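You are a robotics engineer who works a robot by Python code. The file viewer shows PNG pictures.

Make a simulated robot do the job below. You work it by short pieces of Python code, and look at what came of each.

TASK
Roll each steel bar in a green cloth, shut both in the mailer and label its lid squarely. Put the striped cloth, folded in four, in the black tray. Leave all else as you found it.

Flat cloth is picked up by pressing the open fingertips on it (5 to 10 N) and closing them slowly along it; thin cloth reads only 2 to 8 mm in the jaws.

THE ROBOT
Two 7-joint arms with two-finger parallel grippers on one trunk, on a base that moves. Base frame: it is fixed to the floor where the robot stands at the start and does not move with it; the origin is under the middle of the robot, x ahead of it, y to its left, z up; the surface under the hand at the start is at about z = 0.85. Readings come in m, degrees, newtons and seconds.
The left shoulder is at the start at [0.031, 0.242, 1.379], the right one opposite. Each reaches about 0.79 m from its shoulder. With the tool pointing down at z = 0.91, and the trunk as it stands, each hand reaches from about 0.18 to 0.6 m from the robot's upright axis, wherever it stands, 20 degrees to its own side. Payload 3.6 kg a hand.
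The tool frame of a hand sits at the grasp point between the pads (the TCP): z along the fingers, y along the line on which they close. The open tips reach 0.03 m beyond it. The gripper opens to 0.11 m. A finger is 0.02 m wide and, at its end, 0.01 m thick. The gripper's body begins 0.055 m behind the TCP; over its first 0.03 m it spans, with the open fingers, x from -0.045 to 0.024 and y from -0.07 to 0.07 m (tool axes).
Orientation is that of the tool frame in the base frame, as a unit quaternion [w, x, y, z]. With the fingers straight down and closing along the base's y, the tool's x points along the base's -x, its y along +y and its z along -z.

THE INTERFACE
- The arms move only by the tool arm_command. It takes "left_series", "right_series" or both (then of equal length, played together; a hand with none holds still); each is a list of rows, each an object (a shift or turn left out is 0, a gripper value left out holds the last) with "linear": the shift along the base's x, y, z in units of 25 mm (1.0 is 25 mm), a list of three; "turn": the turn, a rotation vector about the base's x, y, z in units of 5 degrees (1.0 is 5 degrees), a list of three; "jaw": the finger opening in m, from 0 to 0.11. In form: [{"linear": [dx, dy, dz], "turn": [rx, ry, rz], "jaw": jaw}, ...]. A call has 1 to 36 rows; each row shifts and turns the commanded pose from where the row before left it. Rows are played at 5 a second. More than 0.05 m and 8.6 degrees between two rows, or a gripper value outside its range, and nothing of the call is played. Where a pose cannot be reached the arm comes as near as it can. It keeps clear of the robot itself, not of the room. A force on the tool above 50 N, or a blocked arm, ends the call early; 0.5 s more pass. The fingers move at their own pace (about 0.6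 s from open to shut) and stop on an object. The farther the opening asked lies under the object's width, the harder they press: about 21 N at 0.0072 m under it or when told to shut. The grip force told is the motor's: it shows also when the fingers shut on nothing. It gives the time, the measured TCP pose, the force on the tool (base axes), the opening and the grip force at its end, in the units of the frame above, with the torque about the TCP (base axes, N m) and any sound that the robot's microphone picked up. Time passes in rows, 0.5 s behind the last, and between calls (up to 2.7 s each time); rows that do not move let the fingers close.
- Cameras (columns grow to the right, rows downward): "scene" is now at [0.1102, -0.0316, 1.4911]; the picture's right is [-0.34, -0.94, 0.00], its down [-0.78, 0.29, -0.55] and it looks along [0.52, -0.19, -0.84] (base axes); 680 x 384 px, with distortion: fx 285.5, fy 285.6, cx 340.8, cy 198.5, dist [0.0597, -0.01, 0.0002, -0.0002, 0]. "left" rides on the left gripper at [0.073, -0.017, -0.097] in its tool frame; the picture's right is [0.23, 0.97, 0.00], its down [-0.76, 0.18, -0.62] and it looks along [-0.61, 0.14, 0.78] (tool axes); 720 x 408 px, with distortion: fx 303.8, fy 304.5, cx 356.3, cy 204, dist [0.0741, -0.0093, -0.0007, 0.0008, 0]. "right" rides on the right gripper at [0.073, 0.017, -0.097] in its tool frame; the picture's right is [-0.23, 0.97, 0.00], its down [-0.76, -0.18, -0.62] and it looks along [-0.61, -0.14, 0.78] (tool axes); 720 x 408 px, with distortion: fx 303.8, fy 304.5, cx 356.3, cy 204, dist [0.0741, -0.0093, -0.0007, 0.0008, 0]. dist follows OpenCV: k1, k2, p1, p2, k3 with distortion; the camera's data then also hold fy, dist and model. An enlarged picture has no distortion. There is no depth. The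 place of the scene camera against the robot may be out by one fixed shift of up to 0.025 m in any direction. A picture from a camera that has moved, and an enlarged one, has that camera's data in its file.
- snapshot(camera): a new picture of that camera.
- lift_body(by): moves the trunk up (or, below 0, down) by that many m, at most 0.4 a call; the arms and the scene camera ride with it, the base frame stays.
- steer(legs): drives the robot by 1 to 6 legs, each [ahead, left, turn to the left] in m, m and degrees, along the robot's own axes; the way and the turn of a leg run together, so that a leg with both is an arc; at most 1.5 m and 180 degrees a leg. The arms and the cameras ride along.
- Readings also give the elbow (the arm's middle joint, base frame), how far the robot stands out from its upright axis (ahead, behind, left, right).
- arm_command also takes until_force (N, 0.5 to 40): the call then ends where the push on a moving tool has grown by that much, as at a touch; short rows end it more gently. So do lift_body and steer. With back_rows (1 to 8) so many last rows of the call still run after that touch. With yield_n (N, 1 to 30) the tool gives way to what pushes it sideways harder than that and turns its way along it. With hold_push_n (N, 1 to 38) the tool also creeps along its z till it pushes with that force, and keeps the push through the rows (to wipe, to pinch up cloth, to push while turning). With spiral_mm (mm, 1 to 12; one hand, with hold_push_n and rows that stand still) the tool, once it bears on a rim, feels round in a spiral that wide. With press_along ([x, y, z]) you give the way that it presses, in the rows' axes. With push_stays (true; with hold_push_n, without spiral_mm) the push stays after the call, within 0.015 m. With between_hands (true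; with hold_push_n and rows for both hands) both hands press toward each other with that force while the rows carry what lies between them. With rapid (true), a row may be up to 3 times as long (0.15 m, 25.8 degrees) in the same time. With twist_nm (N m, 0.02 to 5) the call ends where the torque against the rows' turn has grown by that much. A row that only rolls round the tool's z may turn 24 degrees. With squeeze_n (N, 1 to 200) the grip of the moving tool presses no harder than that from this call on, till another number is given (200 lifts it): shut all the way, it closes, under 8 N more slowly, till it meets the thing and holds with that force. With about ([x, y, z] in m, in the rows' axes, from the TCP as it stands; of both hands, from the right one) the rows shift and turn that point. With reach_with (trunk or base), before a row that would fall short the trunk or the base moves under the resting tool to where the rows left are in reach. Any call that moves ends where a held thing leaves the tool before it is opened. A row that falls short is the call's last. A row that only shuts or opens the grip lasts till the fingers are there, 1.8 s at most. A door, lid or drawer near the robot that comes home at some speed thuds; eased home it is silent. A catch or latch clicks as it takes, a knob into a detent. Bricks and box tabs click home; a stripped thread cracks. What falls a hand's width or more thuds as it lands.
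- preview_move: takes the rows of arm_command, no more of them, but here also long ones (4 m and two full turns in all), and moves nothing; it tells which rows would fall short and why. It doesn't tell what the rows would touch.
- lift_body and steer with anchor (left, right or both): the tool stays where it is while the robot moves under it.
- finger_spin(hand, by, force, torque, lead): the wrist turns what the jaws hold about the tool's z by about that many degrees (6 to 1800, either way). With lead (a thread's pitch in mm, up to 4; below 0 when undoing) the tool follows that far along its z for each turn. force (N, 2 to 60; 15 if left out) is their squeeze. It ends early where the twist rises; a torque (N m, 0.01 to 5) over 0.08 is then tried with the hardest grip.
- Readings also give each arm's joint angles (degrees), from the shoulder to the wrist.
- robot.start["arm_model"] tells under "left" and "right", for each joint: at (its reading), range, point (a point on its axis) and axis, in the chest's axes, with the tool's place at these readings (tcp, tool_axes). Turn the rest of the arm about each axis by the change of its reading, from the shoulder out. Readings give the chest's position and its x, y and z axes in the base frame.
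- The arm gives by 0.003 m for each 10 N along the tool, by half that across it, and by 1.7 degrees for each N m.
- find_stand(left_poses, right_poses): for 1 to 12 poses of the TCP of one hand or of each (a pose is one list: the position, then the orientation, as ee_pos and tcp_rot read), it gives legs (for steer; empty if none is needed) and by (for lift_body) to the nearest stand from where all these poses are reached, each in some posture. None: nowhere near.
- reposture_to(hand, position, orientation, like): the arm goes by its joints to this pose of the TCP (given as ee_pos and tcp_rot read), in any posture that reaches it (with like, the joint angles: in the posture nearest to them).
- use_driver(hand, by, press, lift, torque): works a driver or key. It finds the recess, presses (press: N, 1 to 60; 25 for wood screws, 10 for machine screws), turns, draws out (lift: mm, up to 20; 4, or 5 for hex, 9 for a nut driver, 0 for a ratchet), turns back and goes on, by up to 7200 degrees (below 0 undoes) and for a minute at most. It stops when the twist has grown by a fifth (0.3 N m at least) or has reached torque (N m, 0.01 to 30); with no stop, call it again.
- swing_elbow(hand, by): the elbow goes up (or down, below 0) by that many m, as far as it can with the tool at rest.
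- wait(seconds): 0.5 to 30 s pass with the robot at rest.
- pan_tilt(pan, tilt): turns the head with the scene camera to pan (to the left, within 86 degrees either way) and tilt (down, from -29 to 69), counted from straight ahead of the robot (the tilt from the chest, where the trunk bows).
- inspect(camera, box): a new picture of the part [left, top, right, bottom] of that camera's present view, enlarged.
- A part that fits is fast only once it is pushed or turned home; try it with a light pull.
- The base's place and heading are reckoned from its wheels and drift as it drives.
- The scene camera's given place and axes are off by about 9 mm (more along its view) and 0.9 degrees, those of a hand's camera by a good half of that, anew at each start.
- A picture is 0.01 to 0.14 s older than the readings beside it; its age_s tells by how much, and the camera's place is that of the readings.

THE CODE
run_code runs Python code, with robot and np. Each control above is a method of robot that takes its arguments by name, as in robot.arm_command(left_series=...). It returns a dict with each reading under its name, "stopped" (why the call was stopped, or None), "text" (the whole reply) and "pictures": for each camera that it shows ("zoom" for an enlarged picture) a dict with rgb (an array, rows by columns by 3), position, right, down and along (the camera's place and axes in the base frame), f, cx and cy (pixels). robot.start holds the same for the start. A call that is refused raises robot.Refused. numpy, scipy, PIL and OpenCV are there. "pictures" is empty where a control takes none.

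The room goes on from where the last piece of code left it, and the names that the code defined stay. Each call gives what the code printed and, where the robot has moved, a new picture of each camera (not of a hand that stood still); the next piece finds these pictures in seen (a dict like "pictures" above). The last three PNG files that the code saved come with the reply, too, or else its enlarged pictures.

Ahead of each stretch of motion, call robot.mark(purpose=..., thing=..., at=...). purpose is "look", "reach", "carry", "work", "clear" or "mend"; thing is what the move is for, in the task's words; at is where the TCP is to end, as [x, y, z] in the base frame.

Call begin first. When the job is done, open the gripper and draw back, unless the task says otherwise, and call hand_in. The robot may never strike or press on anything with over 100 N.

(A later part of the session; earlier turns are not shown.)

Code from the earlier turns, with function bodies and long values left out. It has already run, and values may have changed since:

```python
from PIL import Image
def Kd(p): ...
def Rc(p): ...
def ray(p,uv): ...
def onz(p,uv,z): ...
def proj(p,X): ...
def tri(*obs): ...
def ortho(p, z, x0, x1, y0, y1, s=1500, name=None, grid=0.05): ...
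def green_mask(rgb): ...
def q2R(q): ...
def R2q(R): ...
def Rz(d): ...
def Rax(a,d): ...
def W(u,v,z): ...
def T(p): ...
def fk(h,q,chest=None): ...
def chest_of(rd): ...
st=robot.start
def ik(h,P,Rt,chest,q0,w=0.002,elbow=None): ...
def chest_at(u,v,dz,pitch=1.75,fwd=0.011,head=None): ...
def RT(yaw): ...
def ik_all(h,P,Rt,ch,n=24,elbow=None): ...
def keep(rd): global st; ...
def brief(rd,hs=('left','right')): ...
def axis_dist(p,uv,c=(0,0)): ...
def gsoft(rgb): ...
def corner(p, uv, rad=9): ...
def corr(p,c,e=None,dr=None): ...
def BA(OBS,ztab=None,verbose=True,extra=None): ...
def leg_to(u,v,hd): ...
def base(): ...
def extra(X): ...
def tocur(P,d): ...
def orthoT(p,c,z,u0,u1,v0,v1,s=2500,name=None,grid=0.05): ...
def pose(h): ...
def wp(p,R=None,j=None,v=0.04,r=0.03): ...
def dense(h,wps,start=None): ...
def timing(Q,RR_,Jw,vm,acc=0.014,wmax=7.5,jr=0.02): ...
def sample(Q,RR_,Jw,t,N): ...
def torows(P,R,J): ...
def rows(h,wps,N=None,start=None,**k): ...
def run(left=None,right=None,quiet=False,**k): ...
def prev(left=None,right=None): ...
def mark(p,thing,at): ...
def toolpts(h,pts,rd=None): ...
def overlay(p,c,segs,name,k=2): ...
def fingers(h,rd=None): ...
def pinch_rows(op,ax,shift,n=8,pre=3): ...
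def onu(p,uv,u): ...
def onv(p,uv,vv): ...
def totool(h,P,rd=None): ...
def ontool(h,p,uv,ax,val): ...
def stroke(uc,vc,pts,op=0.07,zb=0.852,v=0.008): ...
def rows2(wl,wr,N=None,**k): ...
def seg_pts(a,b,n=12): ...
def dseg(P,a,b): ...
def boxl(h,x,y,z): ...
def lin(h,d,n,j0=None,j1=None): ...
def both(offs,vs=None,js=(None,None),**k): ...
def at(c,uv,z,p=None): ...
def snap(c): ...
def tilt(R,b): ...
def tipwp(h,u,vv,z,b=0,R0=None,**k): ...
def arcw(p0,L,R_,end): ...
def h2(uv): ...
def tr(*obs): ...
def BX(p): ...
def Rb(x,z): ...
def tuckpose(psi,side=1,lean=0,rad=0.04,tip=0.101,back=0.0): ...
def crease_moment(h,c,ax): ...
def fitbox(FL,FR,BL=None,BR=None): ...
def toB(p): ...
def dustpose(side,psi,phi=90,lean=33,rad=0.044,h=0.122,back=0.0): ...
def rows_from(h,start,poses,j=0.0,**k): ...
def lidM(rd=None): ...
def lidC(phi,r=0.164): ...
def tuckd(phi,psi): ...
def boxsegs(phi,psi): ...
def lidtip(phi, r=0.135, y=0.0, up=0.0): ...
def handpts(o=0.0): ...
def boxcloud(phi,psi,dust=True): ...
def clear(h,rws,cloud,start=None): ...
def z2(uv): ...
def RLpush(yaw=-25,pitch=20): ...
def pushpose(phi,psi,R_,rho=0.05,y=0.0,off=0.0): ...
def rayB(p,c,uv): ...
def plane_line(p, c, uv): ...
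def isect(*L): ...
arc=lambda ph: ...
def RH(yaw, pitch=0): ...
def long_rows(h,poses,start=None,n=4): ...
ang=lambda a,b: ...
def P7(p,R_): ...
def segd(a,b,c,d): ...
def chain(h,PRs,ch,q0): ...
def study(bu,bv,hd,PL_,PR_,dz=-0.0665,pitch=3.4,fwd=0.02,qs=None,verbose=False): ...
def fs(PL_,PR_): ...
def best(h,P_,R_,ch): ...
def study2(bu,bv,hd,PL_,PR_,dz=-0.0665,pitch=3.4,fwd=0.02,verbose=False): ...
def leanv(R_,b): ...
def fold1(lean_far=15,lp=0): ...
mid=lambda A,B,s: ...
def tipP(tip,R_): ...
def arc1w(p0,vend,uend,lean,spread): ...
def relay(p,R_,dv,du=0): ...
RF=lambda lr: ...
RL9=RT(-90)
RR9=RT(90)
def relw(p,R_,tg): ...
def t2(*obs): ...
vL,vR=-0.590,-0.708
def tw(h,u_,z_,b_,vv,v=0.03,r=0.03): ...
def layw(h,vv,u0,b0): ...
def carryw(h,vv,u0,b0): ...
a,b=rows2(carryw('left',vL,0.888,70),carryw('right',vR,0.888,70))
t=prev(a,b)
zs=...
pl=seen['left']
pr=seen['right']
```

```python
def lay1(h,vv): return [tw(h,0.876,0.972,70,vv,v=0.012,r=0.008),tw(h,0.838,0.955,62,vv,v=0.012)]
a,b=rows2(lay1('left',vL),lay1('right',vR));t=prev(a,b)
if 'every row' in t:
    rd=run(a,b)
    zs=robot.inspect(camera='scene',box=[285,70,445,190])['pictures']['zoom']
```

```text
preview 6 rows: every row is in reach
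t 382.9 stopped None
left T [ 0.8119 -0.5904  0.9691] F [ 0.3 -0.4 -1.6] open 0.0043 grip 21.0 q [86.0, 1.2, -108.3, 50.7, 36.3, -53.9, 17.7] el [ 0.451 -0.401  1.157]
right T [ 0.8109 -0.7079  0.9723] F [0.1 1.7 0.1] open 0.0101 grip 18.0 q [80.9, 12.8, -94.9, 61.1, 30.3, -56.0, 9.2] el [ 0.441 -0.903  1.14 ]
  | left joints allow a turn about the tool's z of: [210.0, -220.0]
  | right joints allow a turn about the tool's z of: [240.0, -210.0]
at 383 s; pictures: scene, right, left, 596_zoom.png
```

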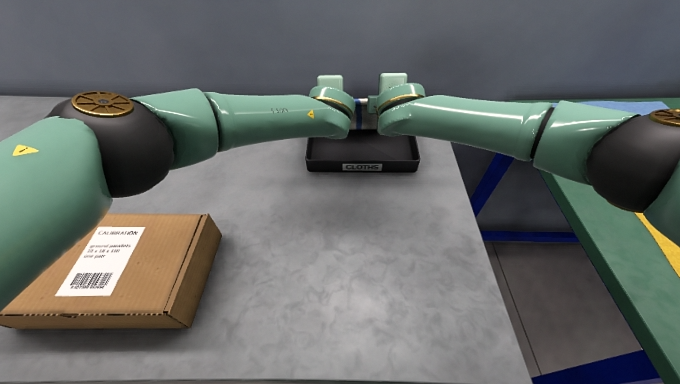

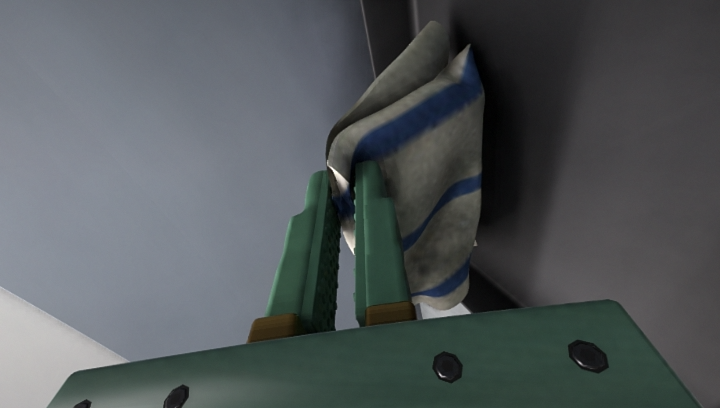

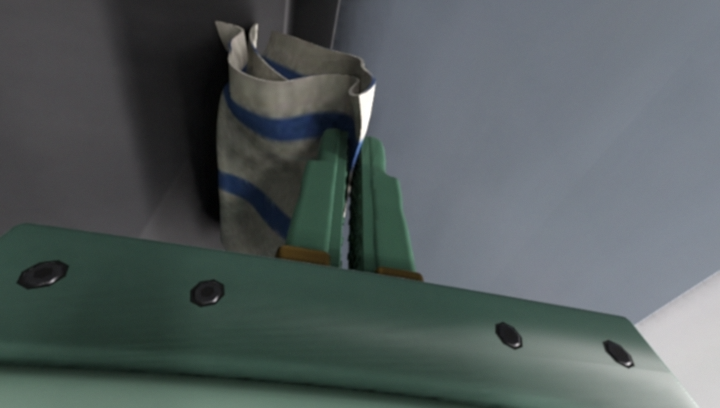

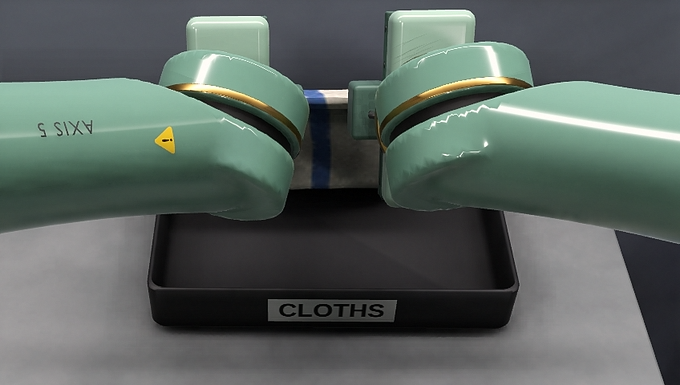

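```python
def lay2(h,vv): return [tw(h,0.797,0.918,50,vv,v=0.012,r=0.015),tw(h,0.772,0.880,38,vv,v=0.009)]
a,b=rows2(lay2('left',vL),lay2('right',vR));t=prev(a,b)
if 'every row' in t:
    rd=run(a,b)
    zl=robot.inspect(camera='left',box=[180,0,520,220])['pictures']['zoom']
    zr=robot.inspect(camera='right',box=[200,0,540,240])['pictures']['zoom']
```

```text
preview 9 rows: every row is in reach
t 385.5 stopped None
left T [ 0.7526 -0.5894  0.9057] F [ 0.2 -0.5  0.4] open 0.0042 grip 21.1 q [83.7, 3.2, -103.4, 54.0, 66.2, -61.7, -1.8] el [ 0.447 -0.392  1.15 ]
right T [ 0.7542 -0.7066  0.9014] F [0.2 0.3 0.9] open 0.0103 grip 17.2 q [78.6, 12.7, -93.0, 61.6, 59.3, -65.0, -5.8] el [ 0.44  -0.904  1.129]
  | left joints allow a turn about the tool's z of: [170.0, -220.0]
  | right joints allow a turn about the tool's z of: [230.0, -180.0]
at 385 s; pictures: scene, right, left, 600_zoom.png, 601_zoom.png
```

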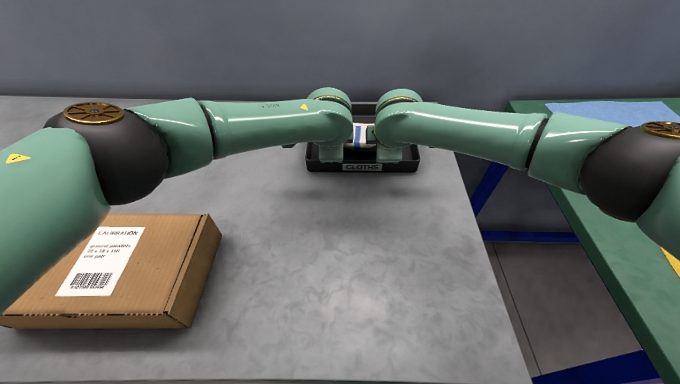

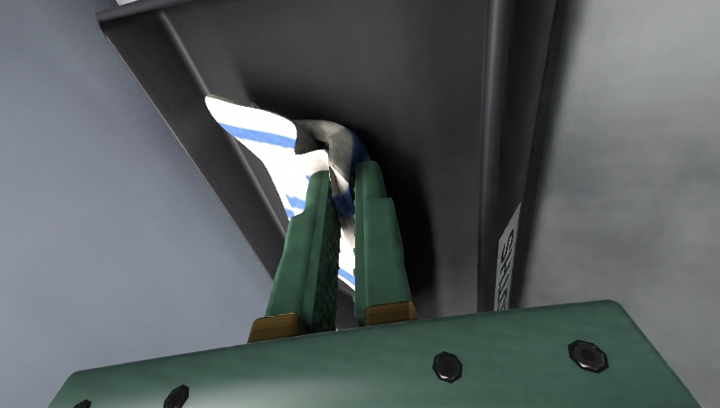

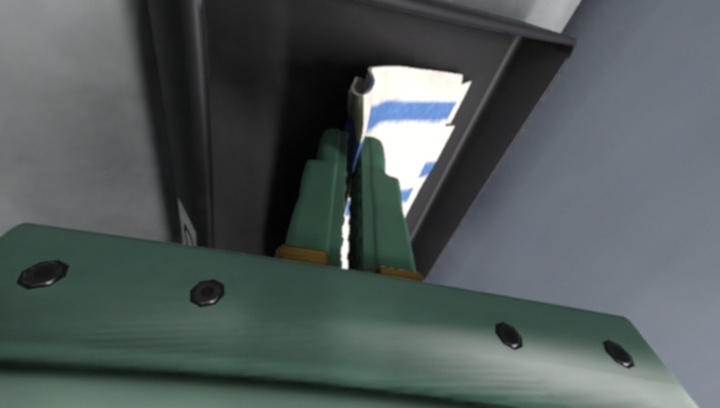

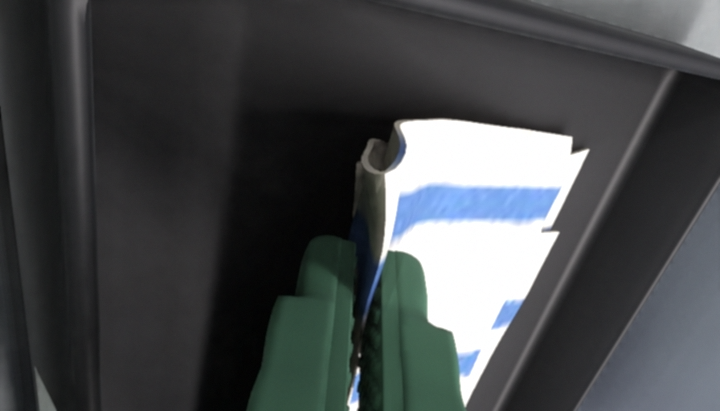

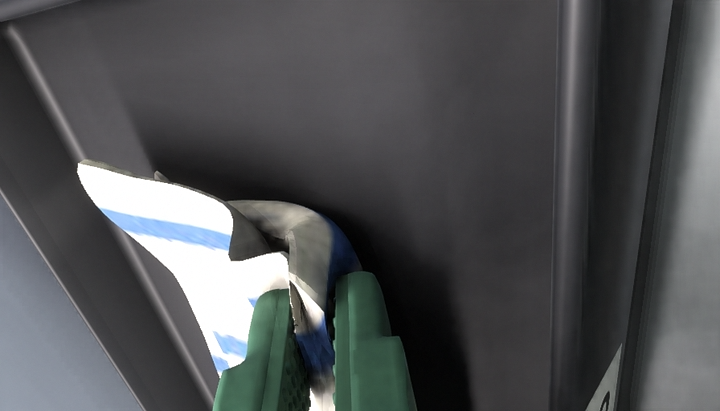

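```python
def rel(h,vv):
    w=[tw(h,0.768,0.873,29,vv,v=0.007,r=0),tw(h,0.766,0.8735,29,vv,v=0.003,r=0),tw(h,0.748,0.905,29,vv,v=0.012,r=0.015),tw(h,0.70,0.98,20,vv+(0.05 if h=='left' else -0.05),v=0.03,r=0.05),tw(h,0.58,1.02,10,vv+(0.16 if h=='left' else -0.13),v=0.04)]
    for w_,j in zip(w,(0.0,0.024,0.028,0.04,0.06)): w_['j']=j
    return w
wl,wr=rel('left',vL),rel('right',vR)
a1,b1=rows2(wl[:1],wr[:1]);t=prev(*rows2(wl,wr))
if 'every row' in t:
    rd=run(a1,b1)
    mark('clear','striped cloth',wl[-1]['p'])
    a,b=rows2(wl[2:],wr[2:])
    for r_ in a+b: r_['jaw']=max(r_['jaw'],0.026)
    o=[dict(linear=[0,0,0],jaw=j) for j in (0.012,0.02,0.026)]
    rd=run(o+a,o+b)
    zs=robot.inspect(camera='scene',box=[295,90,430,185])['pictures']['zoom']
    orthoT(zs,'scene',0.858,0.70,0.95,-0.81,-0.51,s=2800,name='/tmp/a.png',grid=0.02)
    Image.fromarray(zs['rgb']).save('/tmp/b.png')
```

```text
preview 15 rows: every row is in reach
t 386.5 stopped None
left T [ 0.7542 -0.5906  0.8977] F [ 0.3  0.3 -1. ] open 0.0042 grip 21.2 q [82.4, -1.2, -98.8, 42.2, 79.5, -64.6, -16.5] el [ 0.445 -0.417  1.143]
right T [ 0.7517 -0.7068  0.8994] F [0.3 0.9 0.4] open 0.0102 grip 17.0 q [79.4, 9.5, -90.0, 53.4, 73.4, -69.1, -16.7] el [ 0.444 -0.885  1.134]
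  | left joints allow a turn about the tool's z of: [150.0, -190.0]
  | right joints allow a turn about the tool's z of: [230.0, -150.0]
t 400.5 stopped None
left T [ 0.5749 -0.4315  1.0498] F [ 0.1 -0.6  0. ] open 0.0602 grip 0.0 q [106.0, 43.4, -100.0, 107.8, 115.7, -96.1, 3.7] el [ 0.39  -0.186  1.262]
right T [ 0.5752 -0.8398  1.0512] F [ 0.9 -0.3  0.4] open 0.0597 grip 0.0 q [98.5, 48.2, -90.0, 108.6, 115.5, -103.6, 2.9] el [ 0.371 -1.077  1.231]
  | left joints allow a turn about the tool's z of: [200.0, -190.0]
  | right joints allow a turn about the tool's z of: [190.0, -200.0]
at 400 s; pictures: scene, right, left, a.png, b.png
```

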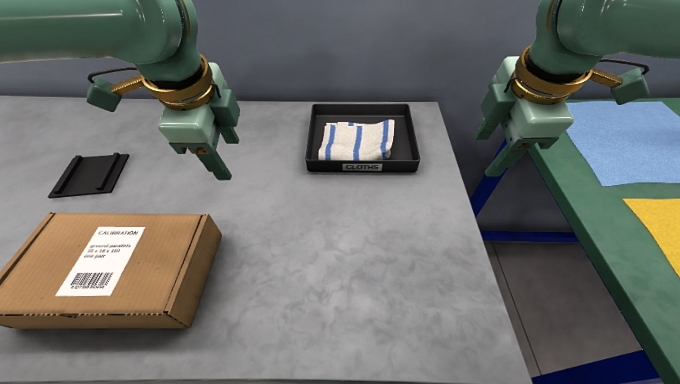

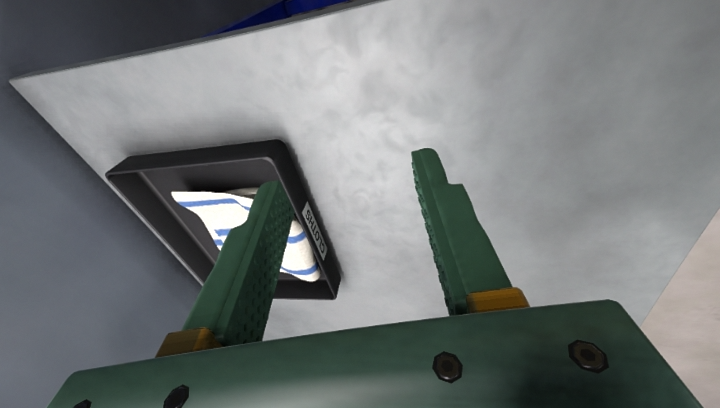

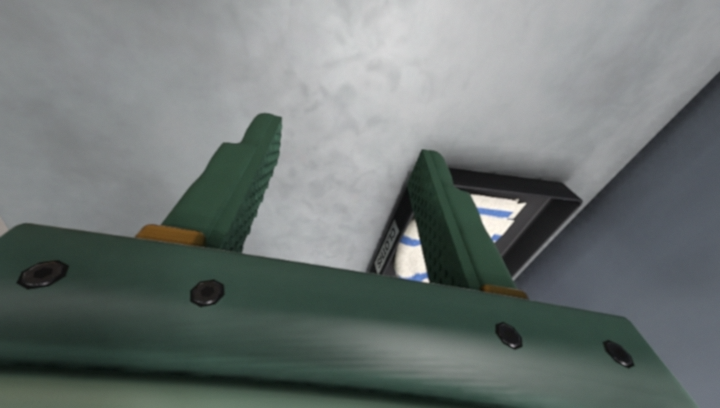

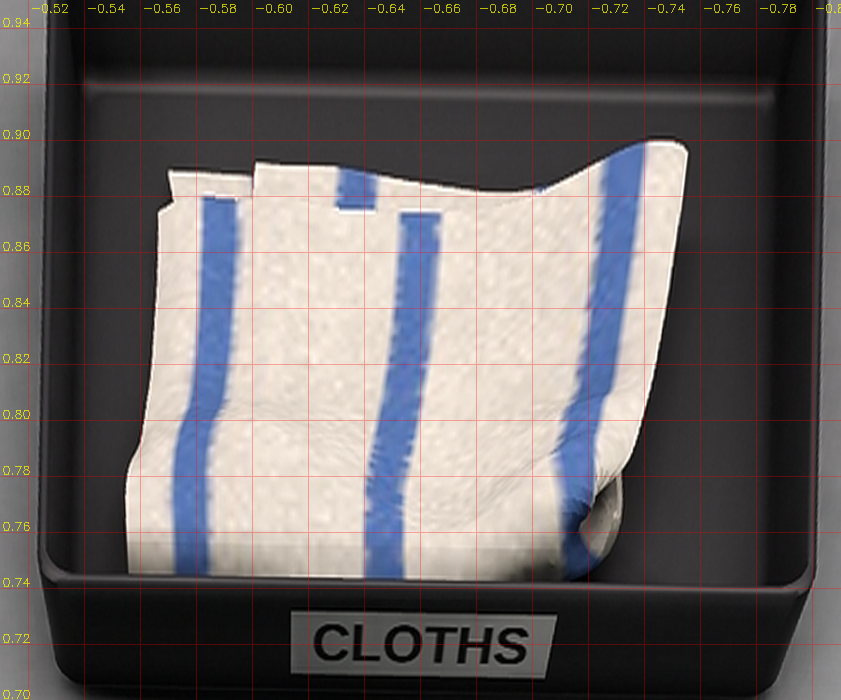

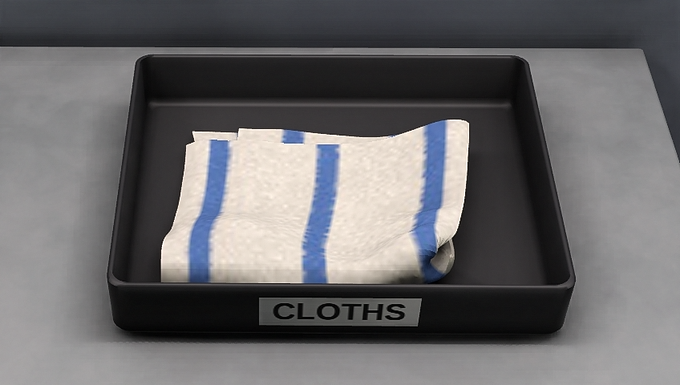

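```python
print(st['text'][-700:])
print('tray near rim',at('scene',(108,284),0.888,zs),at('scene',(575,284),0.888,zs),'far',at('scene',(140,55),0.888,zs),at('scene',(527,56),0.888,zs))
z1=robot.inspect(camera='right',box=[95,125,360,310])['pictures']['zoom']
z2_=robot.inspect(camera='scene',box=[0,140,240,340])['pictures']['zoom']
z3=robot.inspect(camera='left',box=[360,150,600,295])['pictures']['zoom']
print('rack',at('scene',(48,198),0.853),'box FR',at('scene',(187,310),0.926))
```

```text
right_tcp_rot: [0.049, -0.542, 0.836, -0.073]
right_contact_force: [0.7, -0.6, 0.4]
right_ft_torque: [-0.01, 0.01, 0.01]
right_opening: 0.0597
right_gripper_force: 0.0
right_joint angles: [98.5, 48.2, -90.0, 108.6, 115.5, -103.6, 2.9]
right_elbow: [-0.1028, -1.1349, 1.2314]
left joints allow a turn about the tool's z of: [200.0, -190.0]
right joints allow a turn about the tool's z of: [190.0, -200.0]
trunk travel left (down, up): [-0.341, 0.422]
robot x, y, heading: [-0.1791, -0.6013, -23.9]
stands out: [0.537, 0.305, 0.503, 0.519]
chest position: [-0.1411, -0.6172, 1.2275]
chest axes: [[0.9062, -0.4072, -0.1138], [0.4099, 0.9121, 0.0], [0.1038, -0.0467, 0.9935]]
head pan, tilt: [0.0, 51.9]
tray near rim [ 0.7126 -0.5302  0.888 ] [ 0.7102 -0.7886  0.888 ] far [ 0.9315 -0.5353  0.888 ] [ 0.927 -0.794  0.888]
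rack [0.6355 0.0073 0.853 ] box FR [ 0.3744 -0.3944  0.926 ]
at 400 s; pictures: 608_zoom.png, 609_zoom.png, 610_zoom.png
```

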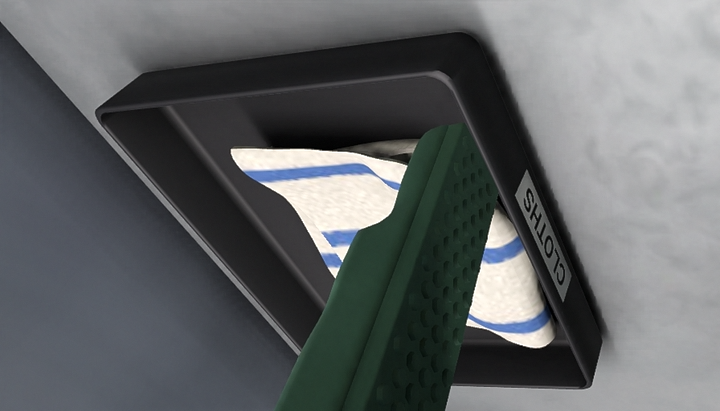

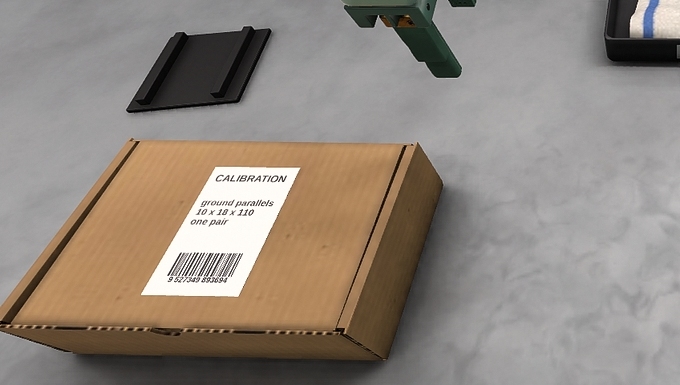

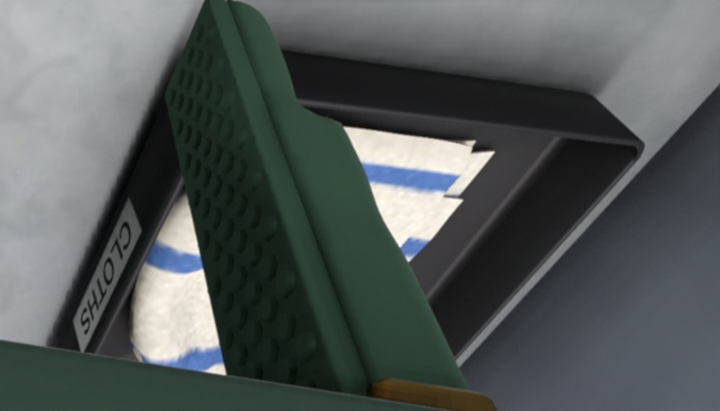

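```python
print('far right top corner',t2(('scene',zs,(466,121)),('right',z1,(232,151))))
print('corner 1',t2(('scene',zs,(186,146)),('left',z3,(475,141))),'corner 2',t2(('scene',zs,(192,131)),('left',z3,(495,152))),'corner 3',t2(('scene',zs,(239,128)),('left',z3,(463,198))))
for uv in [(163,245),(162,265)]: print('crease left',[t2(('scene',zs,uv),('right',z1,w)) for w in [(530,349),(552,342)]])
zz=robot.inspect(camera='scene',box=[312,112,404,168])['pictures']['zoom']
```

```text
far right top corner (array([ 0.8635, -0.7467,  0.8832]), array([0., 0.]))
corner 1 (array([ 0.8753, -0.5664,  0.8562]), array([0., 0.])) corner 2 (array([ 0.8882, -0.5701,  0.8586]), array([0., 0.])) corner 3 (array([ 0.89  , -0.6014,  0.8588]), array([0.0004, 0.0004]))
crease left [(array([ 0.7503, -0.5587,  0.8818]), array([0.0005, 0.0005])), (array([ 0.7382, -0.5607,  0.8836]), array([0.0073, 0.0073]))]
crease left [(array([ 0.7479, -0.557 ,  0.876 ]), array([0.0052, 0.0052])), (array([ 0.7363, -0.5587,  0.8773]), array([0.0018, 0.0018]))]
at 400 s; pictures: 611_zoom.png
```

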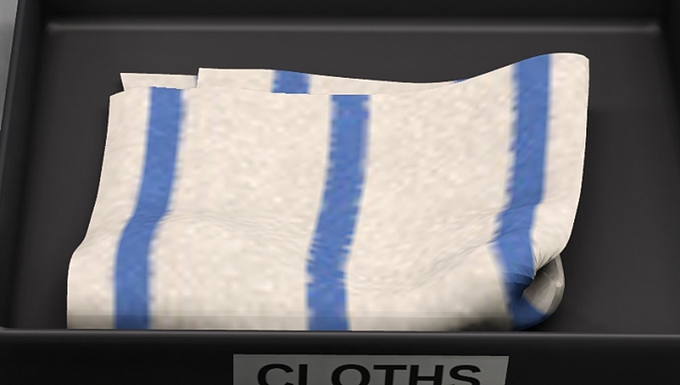

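Request:
hand_in()

```text
Handed in.
```

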